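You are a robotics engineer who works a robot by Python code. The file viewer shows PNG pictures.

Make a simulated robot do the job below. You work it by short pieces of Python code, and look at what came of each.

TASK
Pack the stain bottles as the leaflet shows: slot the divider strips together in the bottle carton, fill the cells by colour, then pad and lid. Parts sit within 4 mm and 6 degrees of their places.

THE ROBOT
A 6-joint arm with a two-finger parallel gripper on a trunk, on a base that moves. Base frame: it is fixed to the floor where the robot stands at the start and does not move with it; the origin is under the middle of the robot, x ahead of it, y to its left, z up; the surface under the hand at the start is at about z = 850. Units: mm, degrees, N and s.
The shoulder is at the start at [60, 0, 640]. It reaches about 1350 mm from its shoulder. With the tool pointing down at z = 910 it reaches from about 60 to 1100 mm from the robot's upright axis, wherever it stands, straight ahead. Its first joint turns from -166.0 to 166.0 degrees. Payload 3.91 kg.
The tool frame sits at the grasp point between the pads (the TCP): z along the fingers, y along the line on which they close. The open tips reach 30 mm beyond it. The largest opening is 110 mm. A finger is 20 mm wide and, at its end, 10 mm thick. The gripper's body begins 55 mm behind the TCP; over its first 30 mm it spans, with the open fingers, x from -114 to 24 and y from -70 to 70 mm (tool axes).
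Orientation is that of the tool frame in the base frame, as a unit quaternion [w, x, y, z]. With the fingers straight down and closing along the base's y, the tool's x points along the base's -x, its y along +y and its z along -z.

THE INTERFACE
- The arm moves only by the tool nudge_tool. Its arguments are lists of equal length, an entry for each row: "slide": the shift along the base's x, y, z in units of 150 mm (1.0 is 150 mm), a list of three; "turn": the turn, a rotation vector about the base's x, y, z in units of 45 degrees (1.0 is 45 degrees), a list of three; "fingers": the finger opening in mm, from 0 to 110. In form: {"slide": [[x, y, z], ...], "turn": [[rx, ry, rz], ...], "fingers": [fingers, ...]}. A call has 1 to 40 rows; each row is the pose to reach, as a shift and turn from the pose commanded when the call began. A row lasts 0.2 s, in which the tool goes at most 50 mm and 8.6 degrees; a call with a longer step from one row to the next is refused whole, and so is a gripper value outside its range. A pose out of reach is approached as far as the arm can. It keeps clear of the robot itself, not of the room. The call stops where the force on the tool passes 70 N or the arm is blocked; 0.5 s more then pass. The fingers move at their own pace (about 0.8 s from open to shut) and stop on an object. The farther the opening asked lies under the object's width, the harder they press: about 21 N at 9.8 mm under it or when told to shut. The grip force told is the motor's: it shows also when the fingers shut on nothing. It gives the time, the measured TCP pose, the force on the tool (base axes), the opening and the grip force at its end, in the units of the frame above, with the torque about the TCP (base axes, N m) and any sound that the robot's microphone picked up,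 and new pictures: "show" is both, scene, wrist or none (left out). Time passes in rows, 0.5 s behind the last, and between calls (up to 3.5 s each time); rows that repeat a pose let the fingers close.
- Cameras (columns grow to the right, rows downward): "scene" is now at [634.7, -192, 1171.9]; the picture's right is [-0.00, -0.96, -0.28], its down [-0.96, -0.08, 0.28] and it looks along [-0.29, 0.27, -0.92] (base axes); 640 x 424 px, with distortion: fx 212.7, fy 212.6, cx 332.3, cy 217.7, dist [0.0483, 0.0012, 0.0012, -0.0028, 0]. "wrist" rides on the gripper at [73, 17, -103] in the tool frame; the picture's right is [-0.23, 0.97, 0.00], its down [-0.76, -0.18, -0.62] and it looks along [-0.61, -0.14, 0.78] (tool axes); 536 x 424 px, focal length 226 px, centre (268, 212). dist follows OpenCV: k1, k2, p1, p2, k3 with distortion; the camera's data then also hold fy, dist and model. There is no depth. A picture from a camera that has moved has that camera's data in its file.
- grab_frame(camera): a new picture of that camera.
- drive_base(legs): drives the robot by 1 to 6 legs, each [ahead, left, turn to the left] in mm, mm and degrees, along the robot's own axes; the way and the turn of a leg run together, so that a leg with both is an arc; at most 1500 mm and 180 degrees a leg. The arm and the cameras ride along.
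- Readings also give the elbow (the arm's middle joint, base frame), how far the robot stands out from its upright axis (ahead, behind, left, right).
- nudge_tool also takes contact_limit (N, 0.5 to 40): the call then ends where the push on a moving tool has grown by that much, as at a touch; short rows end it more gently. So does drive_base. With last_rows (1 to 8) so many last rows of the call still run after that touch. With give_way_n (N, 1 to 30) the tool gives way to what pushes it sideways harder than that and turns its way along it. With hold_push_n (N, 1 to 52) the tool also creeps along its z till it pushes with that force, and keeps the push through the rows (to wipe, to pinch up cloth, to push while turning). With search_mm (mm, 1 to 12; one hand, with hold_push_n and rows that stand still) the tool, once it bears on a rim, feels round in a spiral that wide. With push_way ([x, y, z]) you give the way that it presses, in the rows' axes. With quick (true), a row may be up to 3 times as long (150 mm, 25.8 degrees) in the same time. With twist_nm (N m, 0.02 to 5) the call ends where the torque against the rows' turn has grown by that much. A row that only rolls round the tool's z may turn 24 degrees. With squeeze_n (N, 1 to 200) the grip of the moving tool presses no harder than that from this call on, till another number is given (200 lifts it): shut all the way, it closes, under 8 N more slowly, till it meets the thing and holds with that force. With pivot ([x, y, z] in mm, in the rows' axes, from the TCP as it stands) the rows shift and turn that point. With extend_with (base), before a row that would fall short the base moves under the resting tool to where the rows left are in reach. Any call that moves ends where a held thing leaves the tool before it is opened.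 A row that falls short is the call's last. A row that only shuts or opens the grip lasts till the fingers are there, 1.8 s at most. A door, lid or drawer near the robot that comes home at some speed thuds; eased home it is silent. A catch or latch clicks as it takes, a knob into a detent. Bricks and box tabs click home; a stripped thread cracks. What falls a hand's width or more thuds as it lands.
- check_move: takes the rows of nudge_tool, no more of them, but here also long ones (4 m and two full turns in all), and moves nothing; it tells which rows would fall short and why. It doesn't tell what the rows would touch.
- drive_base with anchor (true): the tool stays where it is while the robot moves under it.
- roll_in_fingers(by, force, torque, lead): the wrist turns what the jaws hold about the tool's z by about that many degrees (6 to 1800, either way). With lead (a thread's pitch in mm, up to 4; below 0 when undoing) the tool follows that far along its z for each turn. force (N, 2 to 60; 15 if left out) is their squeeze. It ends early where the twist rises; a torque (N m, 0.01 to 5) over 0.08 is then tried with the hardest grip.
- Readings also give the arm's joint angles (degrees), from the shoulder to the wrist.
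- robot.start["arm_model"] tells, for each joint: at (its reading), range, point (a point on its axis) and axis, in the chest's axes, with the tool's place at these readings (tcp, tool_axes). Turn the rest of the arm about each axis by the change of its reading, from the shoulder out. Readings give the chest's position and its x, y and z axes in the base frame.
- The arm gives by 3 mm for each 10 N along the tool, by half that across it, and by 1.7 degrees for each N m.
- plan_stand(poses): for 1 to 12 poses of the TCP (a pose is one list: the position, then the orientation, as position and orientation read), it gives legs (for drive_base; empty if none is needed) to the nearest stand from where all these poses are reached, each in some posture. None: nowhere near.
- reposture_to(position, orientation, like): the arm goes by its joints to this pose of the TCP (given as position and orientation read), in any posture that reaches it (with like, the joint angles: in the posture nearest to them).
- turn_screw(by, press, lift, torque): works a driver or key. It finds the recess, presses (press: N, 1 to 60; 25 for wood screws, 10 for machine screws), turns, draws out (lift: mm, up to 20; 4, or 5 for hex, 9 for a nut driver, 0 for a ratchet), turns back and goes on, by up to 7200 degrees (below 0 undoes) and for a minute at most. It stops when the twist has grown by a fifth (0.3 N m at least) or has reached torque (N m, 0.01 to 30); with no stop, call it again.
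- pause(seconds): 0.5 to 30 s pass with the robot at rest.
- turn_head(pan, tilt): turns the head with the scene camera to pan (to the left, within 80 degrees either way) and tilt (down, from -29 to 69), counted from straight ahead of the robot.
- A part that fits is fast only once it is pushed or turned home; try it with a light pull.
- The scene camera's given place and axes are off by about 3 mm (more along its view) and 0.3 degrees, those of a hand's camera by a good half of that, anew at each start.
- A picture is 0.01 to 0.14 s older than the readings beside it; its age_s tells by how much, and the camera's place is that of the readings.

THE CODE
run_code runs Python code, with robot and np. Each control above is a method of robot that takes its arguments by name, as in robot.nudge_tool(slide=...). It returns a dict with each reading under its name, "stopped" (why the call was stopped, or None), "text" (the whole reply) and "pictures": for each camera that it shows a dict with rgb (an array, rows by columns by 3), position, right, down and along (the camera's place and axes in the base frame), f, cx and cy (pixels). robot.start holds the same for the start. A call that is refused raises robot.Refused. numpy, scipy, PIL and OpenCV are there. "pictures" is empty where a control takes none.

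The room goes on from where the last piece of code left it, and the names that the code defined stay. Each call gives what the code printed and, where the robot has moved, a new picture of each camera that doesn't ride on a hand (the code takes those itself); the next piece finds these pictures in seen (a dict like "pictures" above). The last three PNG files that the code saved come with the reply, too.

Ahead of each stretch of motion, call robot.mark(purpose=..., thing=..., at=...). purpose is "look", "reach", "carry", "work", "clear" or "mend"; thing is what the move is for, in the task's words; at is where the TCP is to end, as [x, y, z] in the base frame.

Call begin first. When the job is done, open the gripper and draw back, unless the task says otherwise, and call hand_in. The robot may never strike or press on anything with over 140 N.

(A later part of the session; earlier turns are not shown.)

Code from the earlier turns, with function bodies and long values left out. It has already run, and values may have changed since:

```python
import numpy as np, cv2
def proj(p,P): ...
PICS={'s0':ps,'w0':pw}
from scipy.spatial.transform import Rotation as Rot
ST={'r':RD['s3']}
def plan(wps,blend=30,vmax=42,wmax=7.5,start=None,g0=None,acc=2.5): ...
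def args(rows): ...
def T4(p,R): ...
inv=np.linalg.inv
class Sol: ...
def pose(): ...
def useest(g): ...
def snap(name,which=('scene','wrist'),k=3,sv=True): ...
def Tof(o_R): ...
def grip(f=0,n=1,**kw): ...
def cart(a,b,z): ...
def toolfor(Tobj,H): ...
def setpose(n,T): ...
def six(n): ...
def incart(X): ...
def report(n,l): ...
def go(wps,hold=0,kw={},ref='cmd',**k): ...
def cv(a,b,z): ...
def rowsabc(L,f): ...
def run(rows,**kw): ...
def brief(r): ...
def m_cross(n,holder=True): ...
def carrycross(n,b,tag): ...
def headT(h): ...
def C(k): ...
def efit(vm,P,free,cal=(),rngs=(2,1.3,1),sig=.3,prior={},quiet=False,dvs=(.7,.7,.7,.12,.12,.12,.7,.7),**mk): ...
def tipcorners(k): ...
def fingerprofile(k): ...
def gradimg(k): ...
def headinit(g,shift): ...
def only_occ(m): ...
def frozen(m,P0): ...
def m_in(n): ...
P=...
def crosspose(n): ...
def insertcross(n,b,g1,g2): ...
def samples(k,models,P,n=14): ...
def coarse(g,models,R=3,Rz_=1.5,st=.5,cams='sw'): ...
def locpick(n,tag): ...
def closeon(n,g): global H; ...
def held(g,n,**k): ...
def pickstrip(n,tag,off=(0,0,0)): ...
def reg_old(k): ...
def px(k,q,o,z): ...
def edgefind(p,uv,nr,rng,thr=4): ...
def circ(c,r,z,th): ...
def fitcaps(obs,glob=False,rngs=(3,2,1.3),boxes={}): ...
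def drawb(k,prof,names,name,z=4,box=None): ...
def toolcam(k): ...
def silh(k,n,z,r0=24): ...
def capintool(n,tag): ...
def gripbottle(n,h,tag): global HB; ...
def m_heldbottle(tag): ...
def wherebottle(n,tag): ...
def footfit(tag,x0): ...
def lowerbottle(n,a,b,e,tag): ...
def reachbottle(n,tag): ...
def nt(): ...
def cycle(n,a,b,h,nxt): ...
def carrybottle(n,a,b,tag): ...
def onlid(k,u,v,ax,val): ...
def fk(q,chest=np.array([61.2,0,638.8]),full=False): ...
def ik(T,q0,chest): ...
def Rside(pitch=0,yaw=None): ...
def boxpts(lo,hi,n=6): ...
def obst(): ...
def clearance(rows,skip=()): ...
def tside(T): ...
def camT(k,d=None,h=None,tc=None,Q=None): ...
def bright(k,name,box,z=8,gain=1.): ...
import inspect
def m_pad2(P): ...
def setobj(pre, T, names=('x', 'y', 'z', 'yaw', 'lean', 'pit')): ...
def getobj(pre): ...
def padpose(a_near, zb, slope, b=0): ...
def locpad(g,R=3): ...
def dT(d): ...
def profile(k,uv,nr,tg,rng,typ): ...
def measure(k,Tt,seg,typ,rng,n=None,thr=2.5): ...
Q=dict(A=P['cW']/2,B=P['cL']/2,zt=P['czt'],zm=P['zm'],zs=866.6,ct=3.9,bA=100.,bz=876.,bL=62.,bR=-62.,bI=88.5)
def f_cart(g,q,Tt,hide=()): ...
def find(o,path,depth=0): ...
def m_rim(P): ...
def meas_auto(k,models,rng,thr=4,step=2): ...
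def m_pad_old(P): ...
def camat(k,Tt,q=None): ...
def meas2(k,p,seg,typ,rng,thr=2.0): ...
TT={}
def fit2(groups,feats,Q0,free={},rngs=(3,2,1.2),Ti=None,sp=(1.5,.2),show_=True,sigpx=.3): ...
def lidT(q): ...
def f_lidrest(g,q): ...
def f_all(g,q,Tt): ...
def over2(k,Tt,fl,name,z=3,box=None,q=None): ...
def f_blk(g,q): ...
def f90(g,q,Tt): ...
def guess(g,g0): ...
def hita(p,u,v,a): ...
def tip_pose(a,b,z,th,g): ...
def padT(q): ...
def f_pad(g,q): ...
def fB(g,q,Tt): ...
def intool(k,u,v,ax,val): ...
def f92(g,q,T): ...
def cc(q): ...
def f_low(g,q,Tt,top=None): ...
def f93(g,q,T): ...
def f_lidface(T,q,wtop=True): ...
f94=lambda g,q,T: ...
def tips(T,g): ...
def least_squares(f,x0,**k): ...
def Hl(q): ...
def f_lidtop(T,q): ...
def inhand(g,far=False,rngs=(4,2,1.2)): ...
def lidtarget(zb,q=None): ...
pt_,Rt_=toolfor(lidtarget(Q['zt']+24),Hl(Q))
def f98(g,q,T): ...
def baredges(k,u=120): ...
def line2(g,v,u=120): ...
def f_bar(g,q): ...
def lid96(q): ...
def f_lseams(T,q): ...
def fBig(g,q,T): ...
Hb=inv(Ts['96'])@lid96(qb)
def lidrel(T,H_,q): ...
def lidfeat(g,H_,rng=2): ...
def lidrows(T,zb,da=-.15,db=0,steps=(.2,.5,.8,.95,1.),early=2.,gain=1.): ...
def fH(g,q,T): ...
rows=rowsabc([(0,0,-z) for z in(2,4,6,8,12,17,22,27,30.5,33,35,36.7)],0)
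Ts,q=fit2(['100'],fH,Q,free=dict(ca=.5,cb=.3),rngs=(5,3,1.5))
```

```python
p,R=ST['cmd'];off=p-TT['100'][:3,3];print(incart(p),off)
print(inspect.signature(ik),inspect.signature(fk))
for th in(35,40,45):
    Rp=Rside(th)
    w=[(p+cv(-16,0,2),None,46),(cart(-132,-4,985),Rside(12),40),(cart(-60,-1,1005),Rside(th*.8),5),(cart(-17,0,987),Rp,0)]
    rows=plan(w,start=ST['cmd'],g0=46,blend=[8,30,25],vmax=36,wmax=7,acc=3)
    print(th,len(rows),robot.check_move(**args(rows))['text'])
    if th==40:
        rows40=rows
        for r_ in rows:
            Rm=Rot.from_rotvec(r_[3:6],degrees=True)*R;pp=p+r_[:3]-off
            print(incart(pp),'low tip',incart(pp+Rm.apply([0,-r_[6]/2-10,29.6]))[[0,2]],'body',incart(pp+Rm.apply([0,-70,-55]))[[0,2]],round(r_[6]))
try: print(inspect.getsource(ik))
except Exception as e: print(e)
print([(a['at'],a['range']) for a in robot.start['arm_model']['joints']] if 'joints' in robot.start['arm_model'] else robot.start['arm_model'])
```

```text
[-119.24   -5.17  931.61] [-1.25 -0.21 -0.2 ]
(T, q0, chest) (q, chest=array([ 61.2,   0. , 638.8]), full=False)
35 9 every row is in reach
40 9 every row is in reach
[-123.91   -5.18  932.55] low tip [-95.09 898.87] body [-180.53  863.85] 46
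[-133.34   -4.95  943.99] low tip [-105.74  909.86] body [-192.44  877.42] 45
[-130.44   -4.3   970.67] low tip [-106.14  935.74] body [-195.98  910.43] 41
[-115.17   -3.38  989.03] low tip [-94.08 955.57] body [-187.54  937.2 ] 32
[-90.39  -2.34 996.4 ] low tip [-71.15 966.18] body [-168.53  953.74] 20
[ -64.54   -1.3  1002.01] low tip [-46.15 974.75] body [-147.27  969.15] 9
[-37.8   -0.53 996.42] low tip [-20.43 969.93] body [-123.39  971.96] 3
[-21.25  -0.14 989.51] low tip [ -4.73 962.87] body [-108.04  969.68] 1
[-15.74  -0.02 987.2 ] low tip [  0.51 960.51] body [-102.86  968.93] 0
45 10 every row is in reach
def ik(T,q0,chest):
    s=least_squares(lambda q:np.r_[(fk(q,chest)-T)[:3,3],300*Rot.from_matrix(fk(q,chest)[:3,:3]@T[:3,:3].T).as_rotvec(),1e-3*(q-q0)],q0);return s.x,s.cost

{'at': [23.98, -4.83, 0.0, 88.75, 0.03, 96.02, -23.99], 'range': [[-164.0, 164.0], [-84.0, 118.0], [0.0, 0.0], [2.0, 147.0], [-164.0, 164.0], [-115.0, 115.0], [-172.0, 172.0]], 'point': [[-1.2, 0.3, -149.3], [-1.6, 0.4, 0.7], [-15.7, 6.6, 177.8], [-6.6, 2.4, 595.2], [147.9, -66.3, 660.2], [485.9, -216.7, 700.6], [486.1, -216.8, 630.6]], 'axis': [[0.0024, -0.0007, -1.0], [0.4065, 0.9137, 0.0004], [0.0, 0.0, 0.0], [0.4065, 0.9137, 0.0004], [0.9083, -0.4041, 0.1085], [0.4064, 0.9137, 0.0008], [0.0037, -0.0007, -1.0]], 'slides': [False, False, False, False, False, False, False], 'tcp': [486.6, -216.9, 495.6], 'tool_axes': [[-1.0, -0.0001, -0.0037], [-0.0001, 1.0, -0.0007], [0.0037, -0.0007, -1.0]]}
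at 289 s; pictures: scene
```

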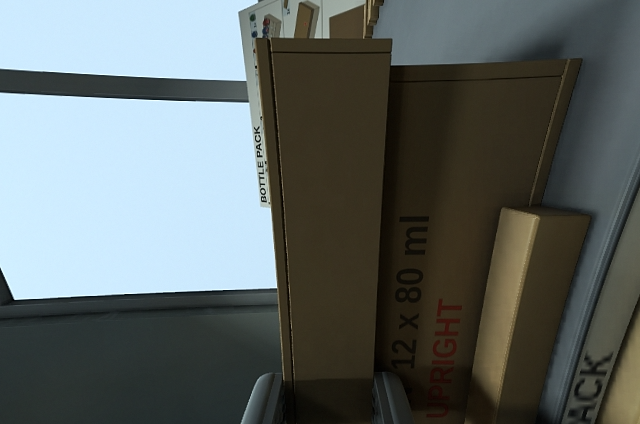

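```python
r=ST['r'];print(r['text'])
ch=np.array([61.2-298.8,-0.8,638.8]);q0=np.array(r['joint angles'],float)
print(tside(fk(q0,ch)))
for th in(36,42):
    Rp=Rside(th)
    w=[(p+cv(-20,0,0),None,46),(cart(-140,-4,992),Rside(8),30),(cart(-70,-1,1012),Rside(th*.7),0),(cart(-17,0,992),Rp,0)]
    rows=plan(w,start=ST['cmd'],g0=46,blend=[10,30,25],vmax=32,wmax=5.5,acc=3)
    qq=q0.copy()
    for r_ in rows:
        Rm=Rot.from_rotvec(r_[3:6],degrees=True)*R;pp=p+r_[:3]-off;qq,c=ik(T4(pp,Rm.as_matrix()),qq,ch)
        print(np.round(qq),'low tip',incart(pp+Rm.apply([0,-r_[6]/2-10,29.6]))[[0,2]],'in',incart(pp+Rm.apply([0,-r_[6]/2,29.6]))[[0,2]],round(r_[6]))
    print()
```

```text
time_s: 289.0
position: [322.3, -29.2, 931.6]
orientation: [0.45, 0.459, 0.545, 0.538]
wrist_force: [-0.3, -0.3, 1.7]
moment: [0.01, -0.12, 0.02]
finger_gap: 33.0
gripper_force: 20.4
joint angles: [10.3, -14.2, 0.0, 140.9, 147.7, 40.5, -64.4]
elbow: [-339.1, 15.0, 1226.1]
joints allow a turn about the tool's z of: [230.0, -110.0]
robot x, y, heading: [-298.7, -0.8, -0.2]
stands out: [655.0, 305.0, 305.0, 305.0]
chest position: [-239.6, 0.6, 639.8]
chest axes: [[1.0, -0.0014, -0.0016], [0.0014, 1.0, 0.0001], [0.0016, -0.0001, 1.0]]
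head pan, tilt: [0.1, 15.0]
stopped in row 12: the force on the tool changed by as much as was asked; the commanded pose now lies on the row's line, as far along as the tool got
[-942.14  303.31 1554.99   99.09   67.18  -73.23]
[  11.  107. -123.   22.  106.   96.  -64.] low tip [-94.   898.13] in [-93.76 908.13] 46
[  11.  106. -123.   23.  108.   97.  -64.] low tip [-107.68  901.83] in [-107.38  911.83] 45
[  12.  102. -121.   23.  112.   98.  -64.] low tip [-111.03  927.55] in [-110.28  937.52] 39
[  11.   98. -117.   24.  117.   98.  -64.] low tip [-107.59  957.63] in [-106.11  967.51] 30
[  10.   95. -113.   23.  120.   97.  -64.] low tip [-92.15 972.1 ] in [-89.81 981.82] 20
[   8.   94. -109.   21.  123.   96.  -64.] low tip [-72.85 980.04] in [-69.67 989.52] 12
[   7.   93. -105.   20.  126.   95.  -64.] low tip [-52.81 986.38] in [-48.82 995.55] 4
[   6.   92. -102.   18.  128.   94.  -64.] low tip [-31.22 982.92] in [-26.45 991.7 ] 0
[  5.  92. -99.  17. 129.  92. -64.] low tip [-12.55 973.96] in [ -7.15 982.38] 0
[  4.  92. -97.  16. 130.  92. -64.] low tip [ -1.38 968.52] in [  4.38 976.69] 0
[  4.  92. -97.  15. 131.  92. -64.] low tip [  2.33 966.71] in [  8.21 974.8 ] 0

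[  11.  107. -123.   22.  106.   96.  -64.] low tip [-94.1  898.13] in [-93.87 908.13] 46
[  11.  106. -123.   23.  108.   97.  -64.] low tip [-107.93  902.21] in [-107.63  912.2 ] 45
[  12.  102. -121.   23.  112.   98.  -64.] low tip [-111.09  928.56] in [-110.32  938.53] 39
[  11.   97. -117.   24.  117.   98.  -64.] low tip [-108.18  958.4 ] in [-106.64  968.28] 29
[  10.   95. -113.   23.  121.   97.  -64.] low tip [-95.57 970.41] in [-93.15 980.11] 22
[   9.   94. -110.   22.  124.   96.  -64.] low tip [-80.24 976.56] in [-76.98 986.01] 15
[   8.   92. -106.   21.  127.   95.  -64.] low tip [-64.49 982.7 ] in [-60.4  991.82] 7
[   6.   91. -103.   19.  130.   94.  -64.] low tip [-47.74 985.63] in [-42.86 994.36] 2
[  5.  91. -99.  18. 132.  93. -64.] low tip [-29.12 979.38] in [-23.48 987.64] 0
[  4.  91. -96.  16. 134.  92. -64.] low tip [-13.14 971.31] in [ -6.9  979.13] 0
[  4.  91. -95.  15. 135.  91. -64.] low tip [ -3.6  966.54] in [  2.98 974.07] 0
[  4.  91. -94.  15. 135.  91. -64.] low tip [ -0.43 964.96] in [  6.26 972.39] 0
at 289 s; pictures: none, as the robot has not moved
```

```python
ch=np.array(r['chest position'],float) if 'chest position' in r else np.array([-239.6,.6,639.8]);q0=np.delete(np.array(r['joint angles'],float),2)
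print(tside(fk(q0,ch)))
for th in(36,42):
    Rp=Rside(th)
    w=[(p+cv(-20,0,0),None,46),(cart(-140,-4,992),Rside(8),30),(cart(-70,-1,1012),Rside(th*.7),0),(cart(-17,0,992),Rp,0)]
    rows=plan(w,start=ST['cmd'],g0=46,blend=[10,30,25],vmax=32,wmax=5.5,acc=3)
    qq=q0.copy()
    for r_ in rows:
        Rm=Rot.from_rotvec(r_[3:6],degrees=True)*R;pp=p+r_[:3]-off;qq,c=ik(T4(pp,Rm.as_matrix()),qq,ch)
        print(np.round(qq),round(c,3))
    print()
```

```text
[-120.34   -2.81  934.95   -0.32    0.68    0.17]
[ 11. -14. 141. 146.  40. -63.] 0.0
[ 12. -16. 142. 144.  39. -61.] 0.0
[ 12. -18. 139. 138.  34. -55.] 0.0
[ 11. -20. 136. 126.  27. -43.] 0.0
[ 10. -19. 132. 112.  21. -29.] 0.0
[  9. -17. 128.  94.  18. -10.] 0.0
[  7. -15. 124.  71.  17.  12.] 0.001
[  6. -12. 120.  52.  18.  31.] 0.0
[  5. -10. 118.  40.  20.  43.] 0.0
[  5.  -8. 116.  34.  22.  49.] 0.0
[  4.  -8. 115.  32.  23.  51.] 0.0

[ 11. -14. 141. 146.  40. -63.] 0.0
[ 12. -16. 142. 144.  39. -61.] 0.0
[ 12. -18. 139. 138.  34. -54.] 0.0
[ 11. -20. 135. 125.  26. -42.] 0.0
[ 10. -19. 132. 111.  21. -27.] 0.0
[  9. -18. 128.  92.  18.  -8.] 0.0
[  8. -16. 125.  69.  18.  14.] 0.001
[  7. -14. 121.  49.  20.  34.] 0.0
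[  6. -11. 118.  36.  23.  48.] 0.0
[  5.  -9. 115.  27.  26.  56.] 0.0
[  4.  -7. 113.  23.  28.  59.] 0.0
[  4.  -7. 113.  22.  29.  61.] 0.0
at 289 s; pictures: none, as the robot has not moved
```

```python
Rp=Rside(40)
w=[(p+cv(-20,0,0),None,46),(cart(-140,-4,992),Rside(8),30),(cart(-70,-1,1012),Rside(28),0),(cart(-17,0,990),Rp,0)]
rows=plan(w,start=ST['cmd'],g0=46,blend=[10,30,25],vmax=28,wmax=4.6,acc=3)
rows=np.r_[[[0,0,0,0,0,0,46]],rows,rows[-1:]]
for r_ in rows:
    Rm=Rot.from_rotvec(r_[3:6],degrees=True)*R;pp=p+r_[:3]-off
    print('low tip',incart(pp+Rm.apply([0,-r_[6]/2-10,29.6]))[[0,2]],'in',incart(pp+Rm.apply([0,-r_[6]/2,29.6]))[[0,2]],round(r_[6]))
print(robot.check_move(**args(rows))['text'])
```

```text
low tip [-89.16 898.13] in [-88.92 908.13] 46
low tip [-93.56 898.13] in [-93.33 908.13] 46
low tip [-106.43  900.47] in [-106.16  910.46] 45
low tip [-110.78  923.34] in [-110.1   933.32] 40
low tip [-110.13  951.59] in [-108.84  961.51] 32
low tip [-100.94  967.76] in [-98.9  977.55] 24
low tip [-87.19 973.91] in [-84.41 983.52] 18
low tip [-72.91 979.63] in [-69.41 989.  ] 11
low tip [-58.26 985.13] in [-54.07 994.2 ] 5
low tip [-42.43 985.09] in [-37.56 993.82] 1
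low tip [-25.35 977.48] in [-19.83 985.82] 0
low tip [-10.95 969.68] in [ -4.92 977.65] 0
low tip [ -2.35 965.05] in [  3.98 972.79] 0
low tip [  0.51 963.51] in [  6.94 971.17] 0
low tip [  0.51 963.51] in [  6.94 971.17] 0
every row is in reach
at 289 s; pictures: scene
```

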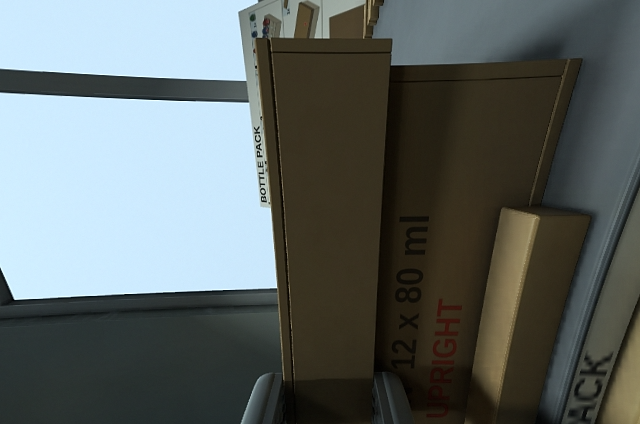

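```python
robot.mark(purpose='clear',thing='lid',at=[float(x) for x in TT['100'][:3,3]+cv(-20,0,1)])
r=run(rowsabc([(0,0,0),(-4,0,0),(-12,0,.3),(-18,0,.8),(-20,0,1)],46))
snap('101',k=2)
guess('101','100')
Q.update(fa=.4,fb=.1,fz=-30.,fy=-.25,fp=0.,fr=0.)
def lidfin(q): 
    T=lidtarget(q['zt']+q['fz'],q);return T@T4(np.array([q['fa'],q['fb'],0]),Rot.from_euler('ZYX',[q['fy'],q['fp'],q['fr']],degrees=True).as_matrix())
def fF(g,q,T): return f_low(g,q,T,top=908)+f_blk(g,q)+f_bar(g,q)+f_lidface(lidfin(q),q)+f_lidtop(lidfin(q),q)
fit2(['101'],lambda g,q,T:f_low(g,q,T,top=908)+f_blk(g,q)+f_bar(g,q),Q,rngs=(7,4,2),show_=False)
Ts,q=fit2(['101'],fF,Q,free=dict(fa=1,fb=1,fz=1.5,fy=.3,fp=.5,fr=.3),rngs=(3,2,1.2))
over2('s101',Ts['101'],fF('101',q,None),'a.png',3,(240,0,640,424),q)
```

```text
t 290.7 pose [301.9  -34.3  931.3  -80.02   0.09  88.97] F [1.1, 0.2, 0.1] M [0.01, 0.01, 0.03] gap 46.3 grip 0.1 stop None
   read-cmd [ 0.19 -0.14 -1.31 -0.15 -0.34 -0.13]
s101 corner n24 -0.14/0.32; s101 seamV n20 0.08/0.13; s101 seamS n18 -0.03/0.09; s101 botS n20 0.01/0.11; w101 seamW n10 0.00/0.07; w101 botW n10 0.09/0.06; s101 bTs n33 0.05/0.10; w101 bTw n31 -0.04/0.05; s101 bBs n27 0.03/0.17; w101 bBw n32 -0.09/0.05; s101 bRs n6 -0.03/0.11; w101 bLw n4 0.12/0.10; s101 bar0 n35 0.05/0.10; s101 bar1 n34 -0.08/0.11; s101 lR n16 0.15/0.26; s101 lseam n16 -0.22/0.16; s101 lbot1 n22 0.00/0.21; s101 lbot2 n27 -0.03/0.10; s101 ltop1 n22 0.08/0.32; s101 ltop2 n27 -0.02/0.18; w101 lbotw1 n17 -0.03/0.04; w101 lbotw2 n14 -0.07/0.03; w101 ltopw1 n18 0.05/0.04; w101 ltopw2 n10 0.06/0.02; w101 lfarw n22 0.11/0.02
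101 true [-137.94   -5.57  932.06   -0.21    0.76    0.21] read [-139.08   -5.34  931.3    -0.34    1.03    0.09] sd(tool) [0.12 0.16 0.25 0.13 0.07 0.06]
fa 0.90(0.35), fb -0.16(0.22), fz -31.37(0.27), fy -0.38(0.17), fp 1.07(0.15), fr -0.06(0.06)
at 291 s; pictures: scene, s101.png, w101.png, a.png
```

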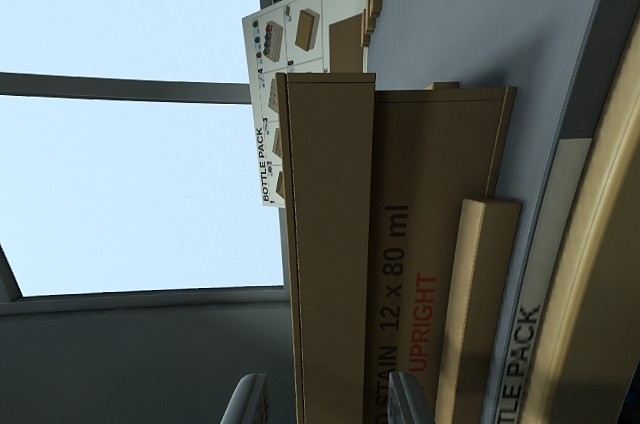

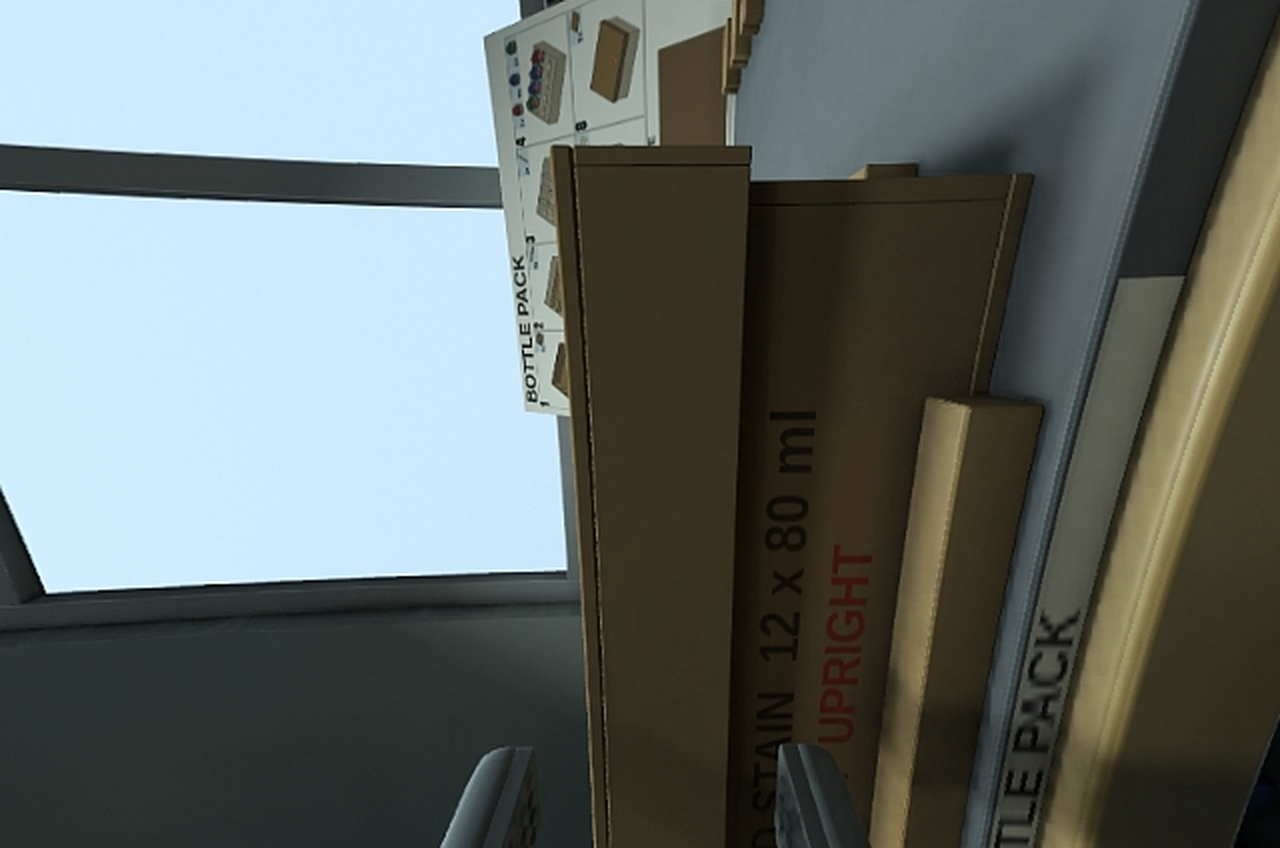

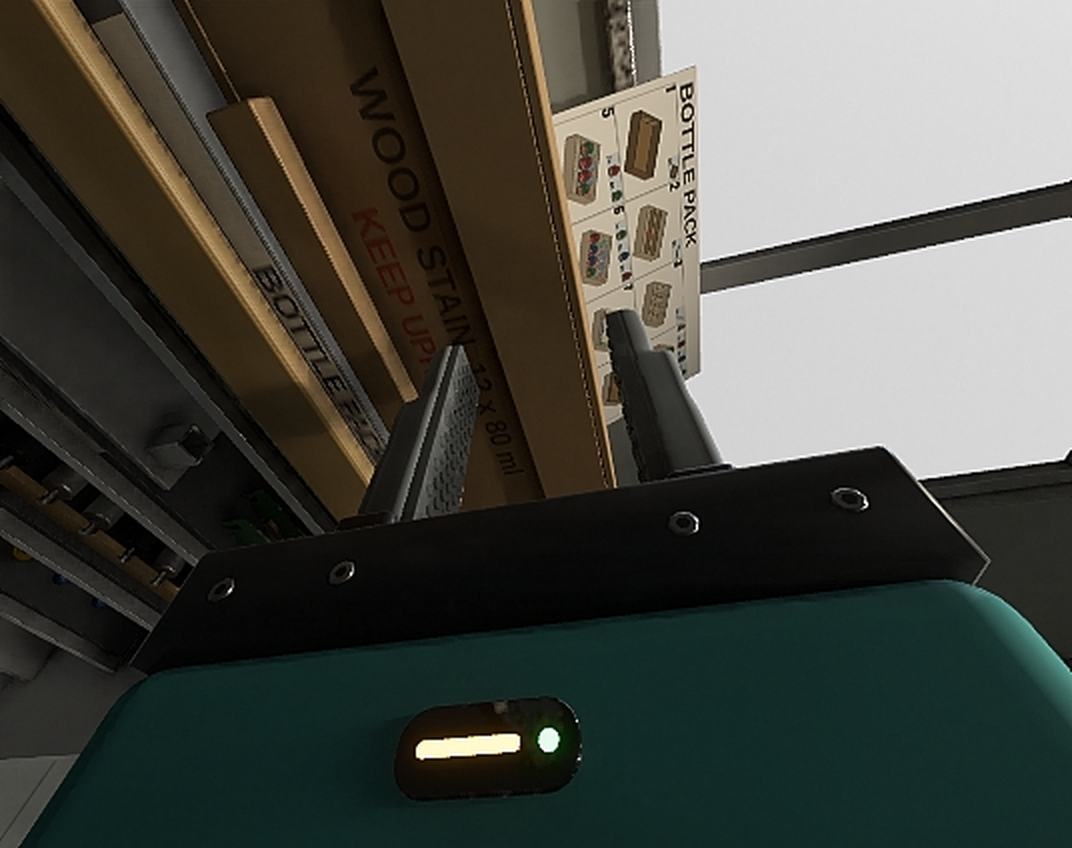

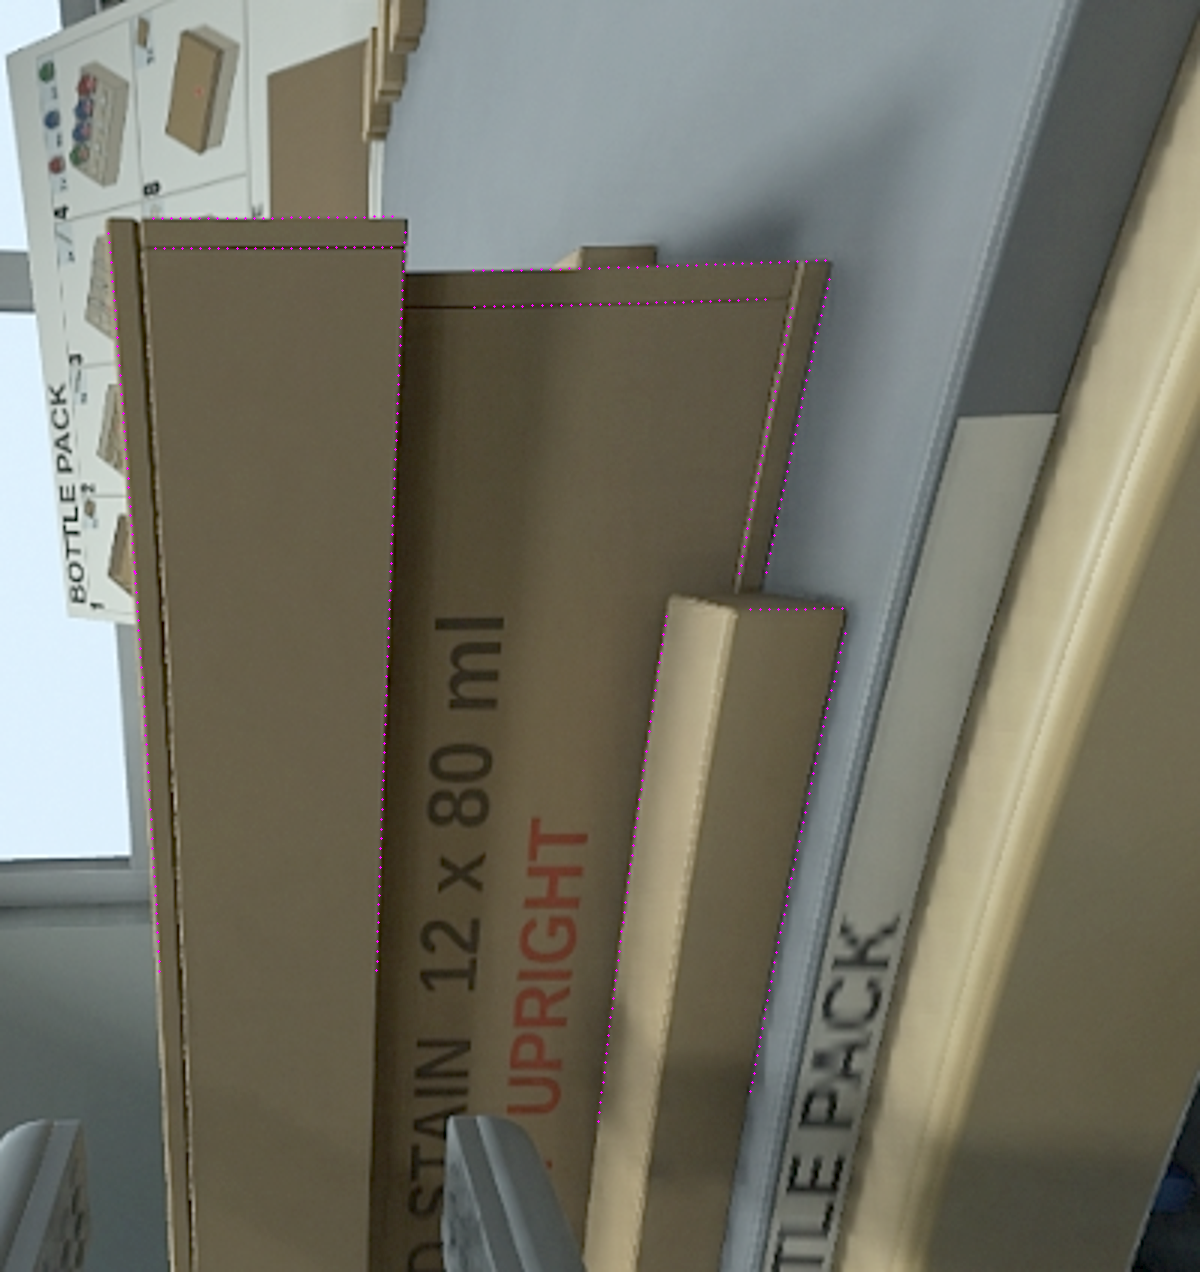

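```python
Q.update(fa=.4,fb=.1,fz=-29.7,fy=-.25,fp=0.,fr=0.)
fF2=lambda g,q,T:[l if l[0]!='lfarw' else (*l[:4],'s') for l in fF(g,q,T) if l[0]!='lfarw']
Ts,q=fit2(['101'],fF2,Q,free=dict(fa=1,fb=1,fz=1.5,fy=.3,fp=.01,fr=.3),rngs=(2,1.2))
T=Ts['101'];Tl=lidfin(q);c=lambda *x:Tl[:3,:3]@np.array(x,float)+Tl[:3,3]
over2('w101',T,fF('101',q,None),'a.png',9,(245,0,315,150),q)
bright('w101','b.png',(245,0,315,150),9)
pw=camat('w101',T,q)
for b in(100,60,20):
    u=proj(pw,c(Q['lA'],b,0));u1=proj(pw,c(Q['lA'],b,1));print(b,u,u1-u)
    v=int(round(u[1]));u0=int(round(u[0]));
    if v>=0: print(u0,PICS['w101']['rgb'][v,u0-8:u0+6].tolist())
```

```text
s101 corner n22 -0.08/0.30; s101 seamV n20 0.07/0.13; s101 seamS n18 0.01/0.09; s101 botS n20 0.06/0.11; w101 seamW n10 0.00/0.07; w101 botW n10 0.09/0.06; s101 bTs n34 0.01/0.09; w101 bTw n31 -0.05/0.05; s101 bBs n27 -0.01/0.17; w101 bBw n32 -0.12/0.04; s101 bRs n6 -0.05/0.11; w101 bLw n4 0.10/0.10; s101 bar0 n36 0.08/0.12; s101 bar1 n34 -0.08/0.11; s101 lR n16 0.19/0.17; s101 lseam n16 -0.18/0.07; s101 lbot1 n21 0.01/0.21; s101 lbot2 n27 -0.03/0.10; s101 ltop1 n22 0.07/0.33; s101 ltop2 n27 0.05/0.20; w101 lbotw1 n17 -0.00/0.04; w101 lbotw2 n14 -0.03/0.03; w101 ltopw1 n18 -0.00/0.05; w101 ltopw2 n10 0.03/0.02
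101 true [-137.76   -5.53  932.12   -0.25    0.87    0.19] read [-139.08   -5.34  931.3    -0.34    1.03    0.09] sd(tool) [0.13 0.16 0.26 0.13 0.07 0.06]
fa 0.67(0.34), fb -0.11(0.22), fz -29.71(0.14), fy -0.33(0.17), fp -0.00(0.01), fr -0.06(0.06)
100 [263.22  -5.24] [ 0.9 -0.3]
60 [271.5  40.1] [ 0.82 -0.25]
272 [[61, 48, 30], [59, 45, 27], [58, 45, 25], [52, 34, 10], [114, 88, 54], [184, 151, 108], [188, 152, 106], [189, 155, 111], [167, 141, 106], [109, 95, 71], [114, 107, 90], [112, 106, 90], [112, 105, 90], [112, 105, 90]]
20 [278.41  77.91] [ 0.76 -0.21]
278 [[28, 13, 0], [62, 48, 30], [59, 45, 26], [60, 45, 25], [53, 35, 12], [99, 75, 43], [181, 148, 107], [188, 152, 107], [183, 149, 107], [196, 170, 135], [214, 195, 168], [225, 210, 186], [113, 97, 72], [133, 115, 88]]
at 291 s; pictures: a.png, b.png
```

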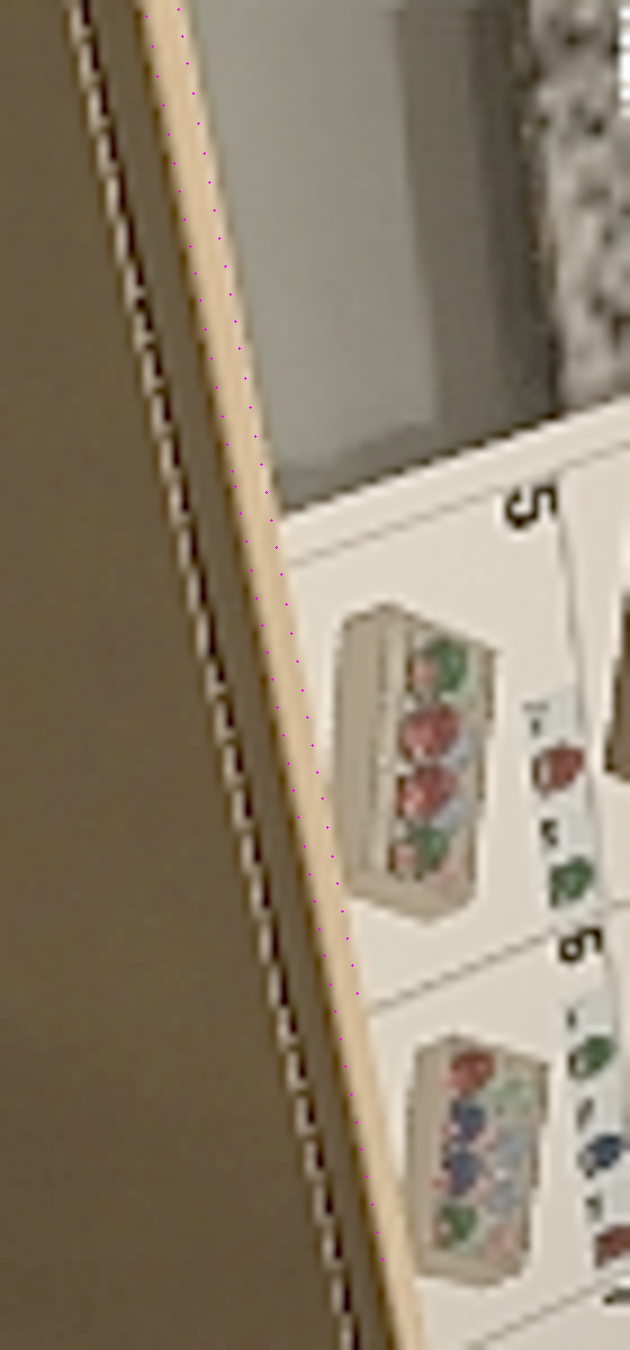

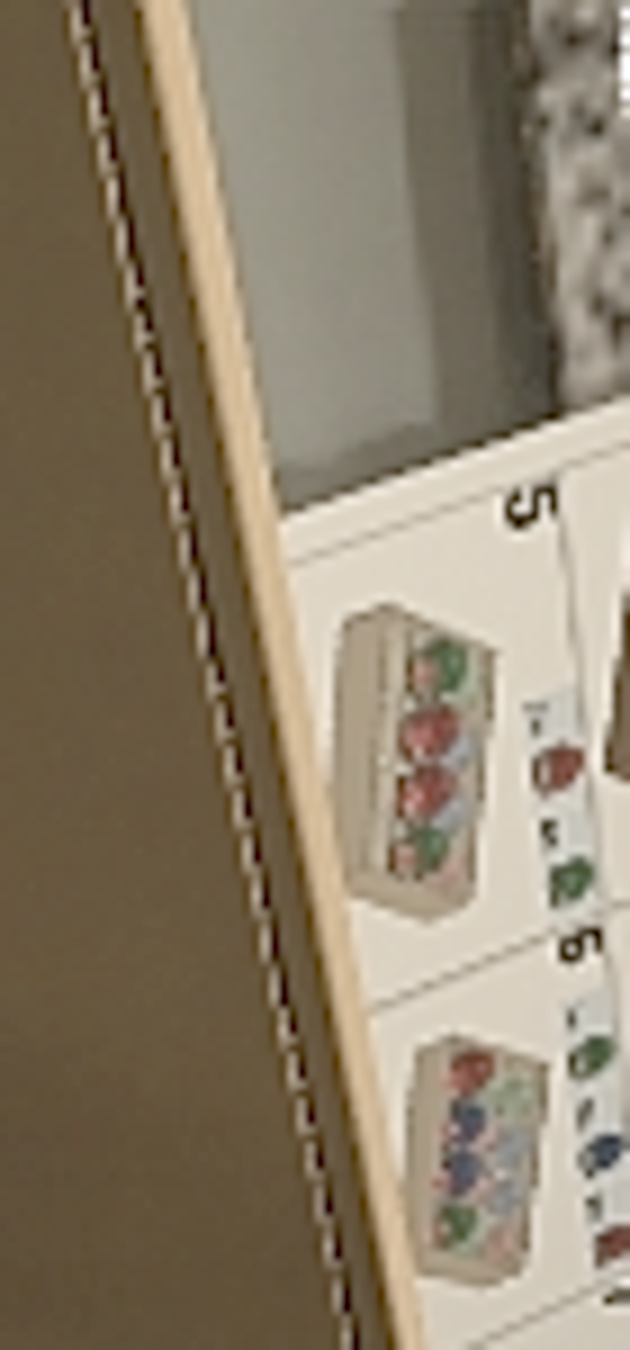

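```python
p,R=ST['cmd'];off=p-TT['101'][:3,3]
w=[(cart(-141,-4,992),Rside(8),30),(cart(-70,-1,1012),Rside(28),0),(cart(-17,0,990),Rside(40),0)]
rows=plan(w,start=ST['cmd'],blend=[30,25],vmax=28,wmax=4.6,acc=3)
rows=np.r_[rows,rows[-1:]]
for r_ in rows:
    Rm=Rot.from_rotvec(r_[3:6],degrees=True)*R;pp=p+r_[:3]-off
    print(incart(pp+Rm.apply([0,-r_[6]/2-10,29.6]))[[0,2]],end=' ')
cm=robot.check_move(**args(rows))['text'];print(cm)
robot.mark(purpose='work',thing='lid',at=[float(x) for x in cart(-17,0,972)])
if 'every row is in reach' in cm:
    run(rows)
    snap('102',k=2)
```

```text
[-109.36  903.38] [-110.56  918.2 ] [-111.68  942.98] [-104.55  964.41] [-90.66 971.98] [-75.66 977.92] [-60.29 983.8 ] [-43.87 984.75] [-26.16 977.34] [-11.19 969.23] [ -2.25 964.41] [  0.73 962.82] [  0.73 962.82] every row is in reach
t 293.5 pose [420.9   -5.5  989.1  -79.76  -0.14  50.24] F [-0.7, 0.2, -0.2] M [0.0, -0.02, 0.01] gap 0.2 grip 15.9 stop None
   read-cmd [-0.15  1.67 -0.9  -0.1  -0.26 -0.08]
at 293 s; pictures: scene, s102.png, w102.png
```

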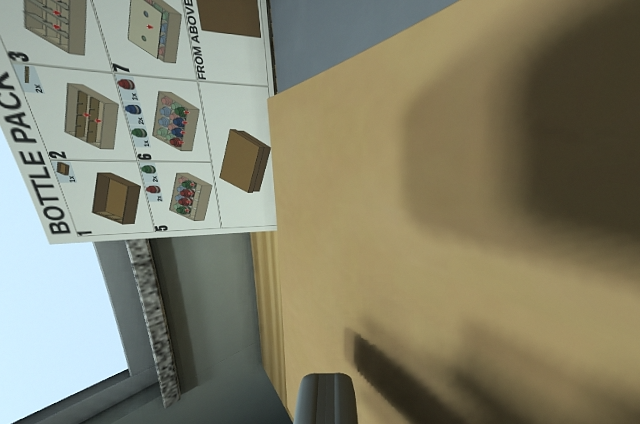

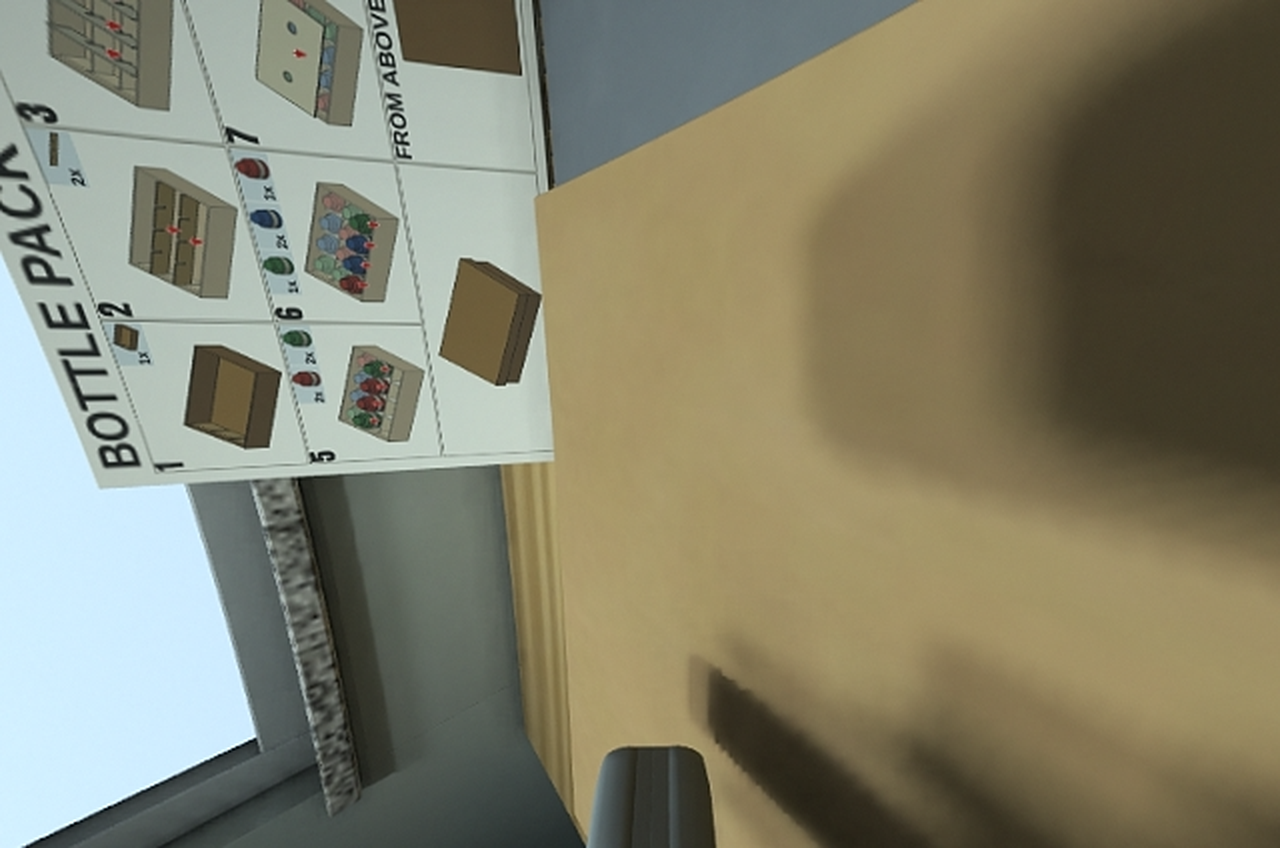

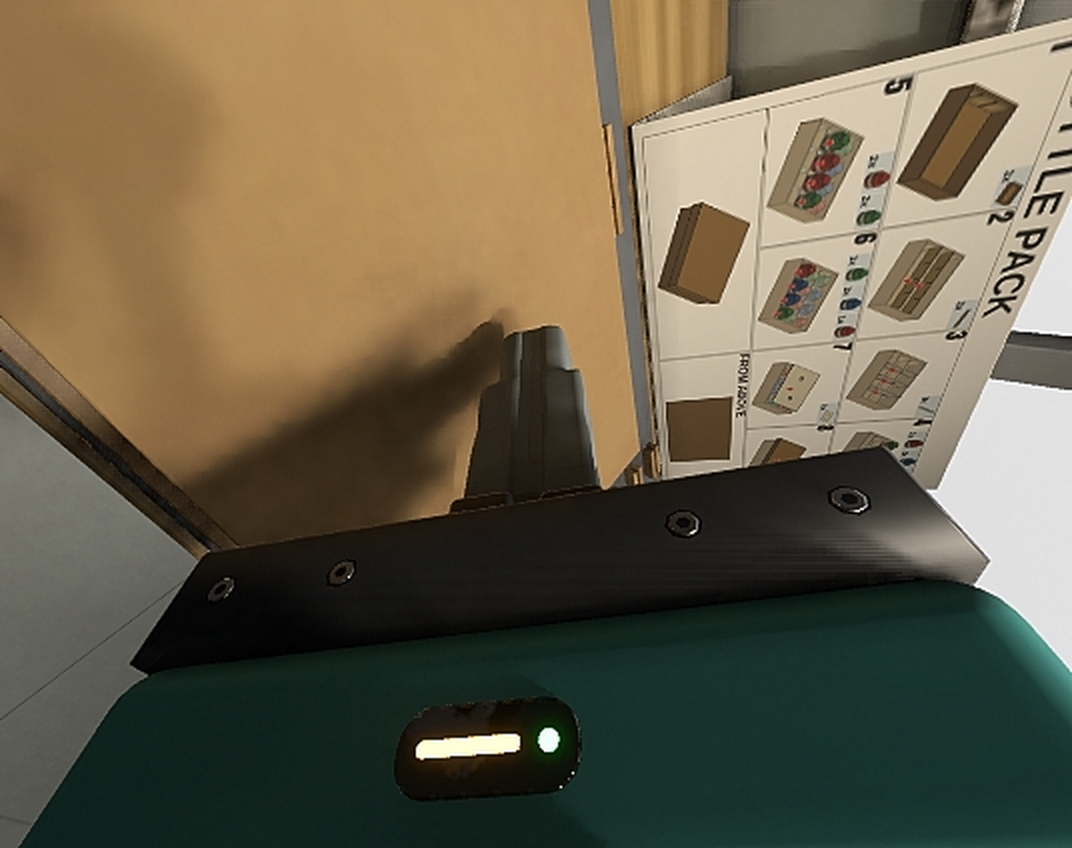

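```python
r=run(rowsabc([(0,0,-z) for z in(4,9,12.5,14.5,16,17.5,19,20.5,22)],0),contact_limit=12)
snap('103',k=2)
```

```text
t 296.0 pose [421.9   -6.2  974.   -79.76   0.02  50.44] F [0.3, 1.5, 3.2] M [0.0, -0.05, 0.03] gap 0.2 grip 16.4 stop stopped in row 9: the force on the tool changed by as much as was asked; the commanded pose now lies on the row's line, as far along as the tool got
   read-cmd [ 0.85  0.97  0.    0.1  -0.43 -0.09]
at 296 s; pictures: scene, s103.png, w103.png
```

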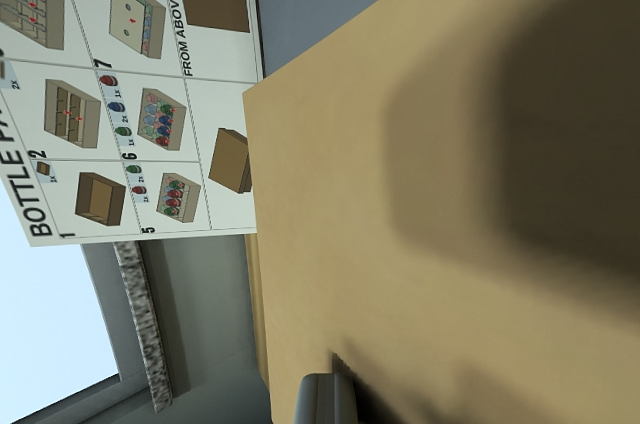

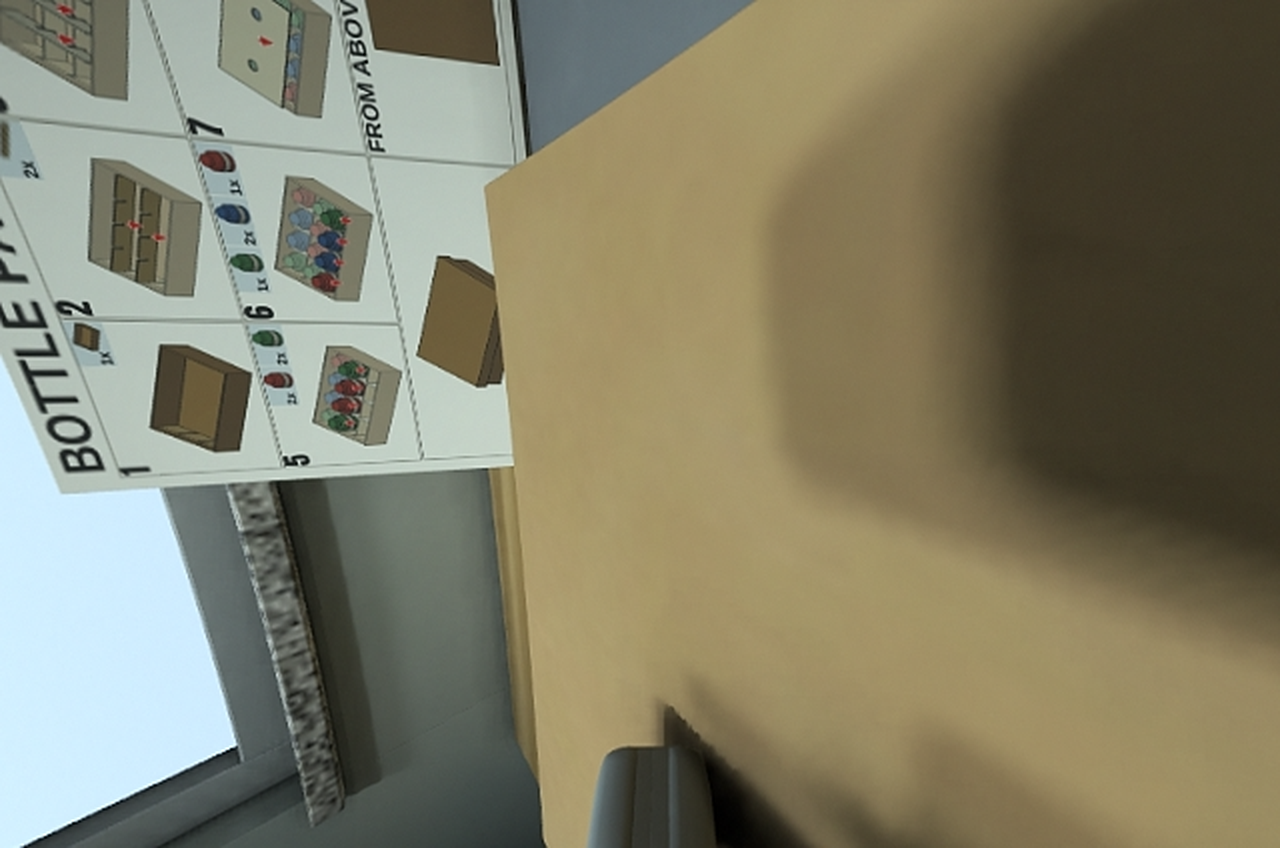

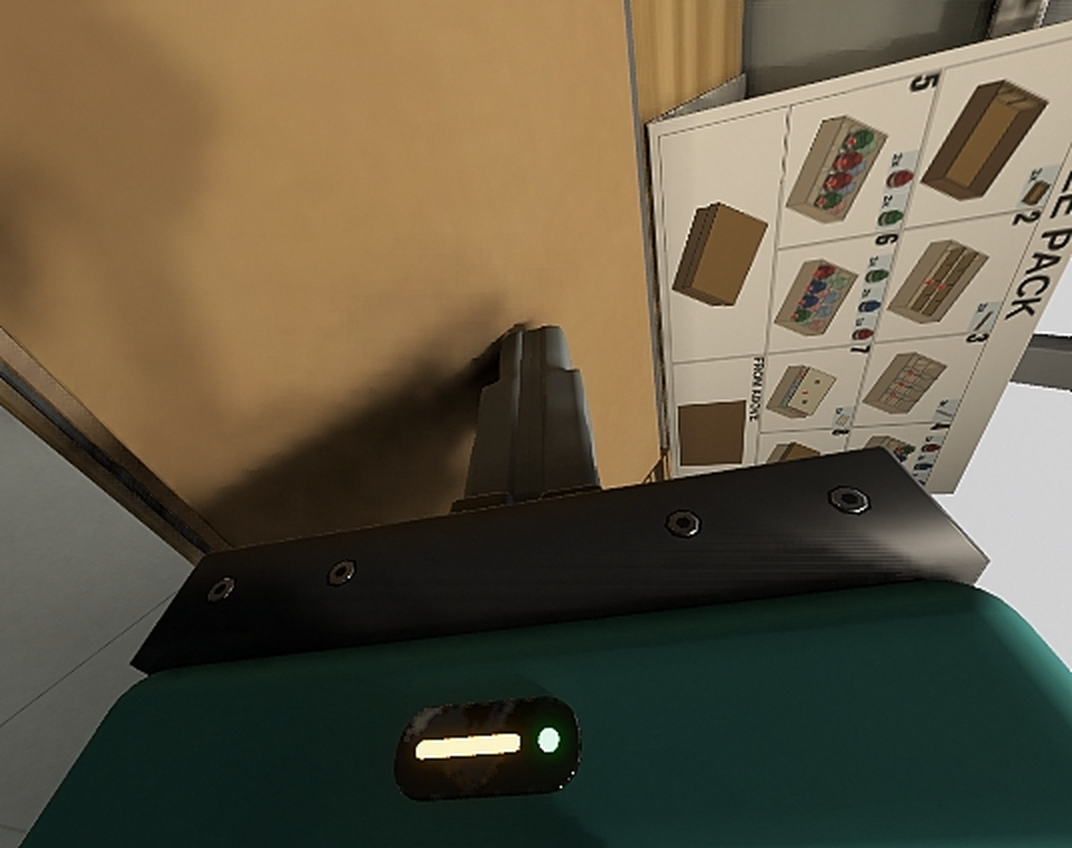

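```python
p,R=ST['cmd']
w=[(p+cv(-12,0,35),None,0),(cart(-140,0,1085),None,80)]
rows=plan(w,start=ST['cmd'],blend=20,vmax=36,acc=3)
cm=robot.check_move(**args(rows))['text'];print(cm)
for r_ in rows: print(incart(p+r_[:3]+R.apply([0,-r_[6]/2-10,29.6]))[[0,2]],end=' ')
robot.mark(purpose='clear',thing='lid',at=[float(x) for x in cart(-140,0,1085)])
if 'every row is in reach' in cm:
    run(rows)
    snap('104',k=2)
```

```text
every row is in reach
[ -2.59 952.68] [ -8.33 968.66] [-28.51 987.31] [-62.97 998.97] [ -97.57 1010.45] [-126.4  1020.02] [-143.7  1025.76] [-149.46 1027.67] t 298.3 pose [ 301.9   -29.1  1085.9   -79.69    0.17   50.45] F [0.0, 0.1, 0.7] M [0.03, 0.0, -0.03] gap 79.9 grip 0.1 stop None
   read-cmd [ 1.86  0.11  0.9   0.25 -0.41 -0.02]
at 298 s; pictures: scene, s104.png, w104.png
```

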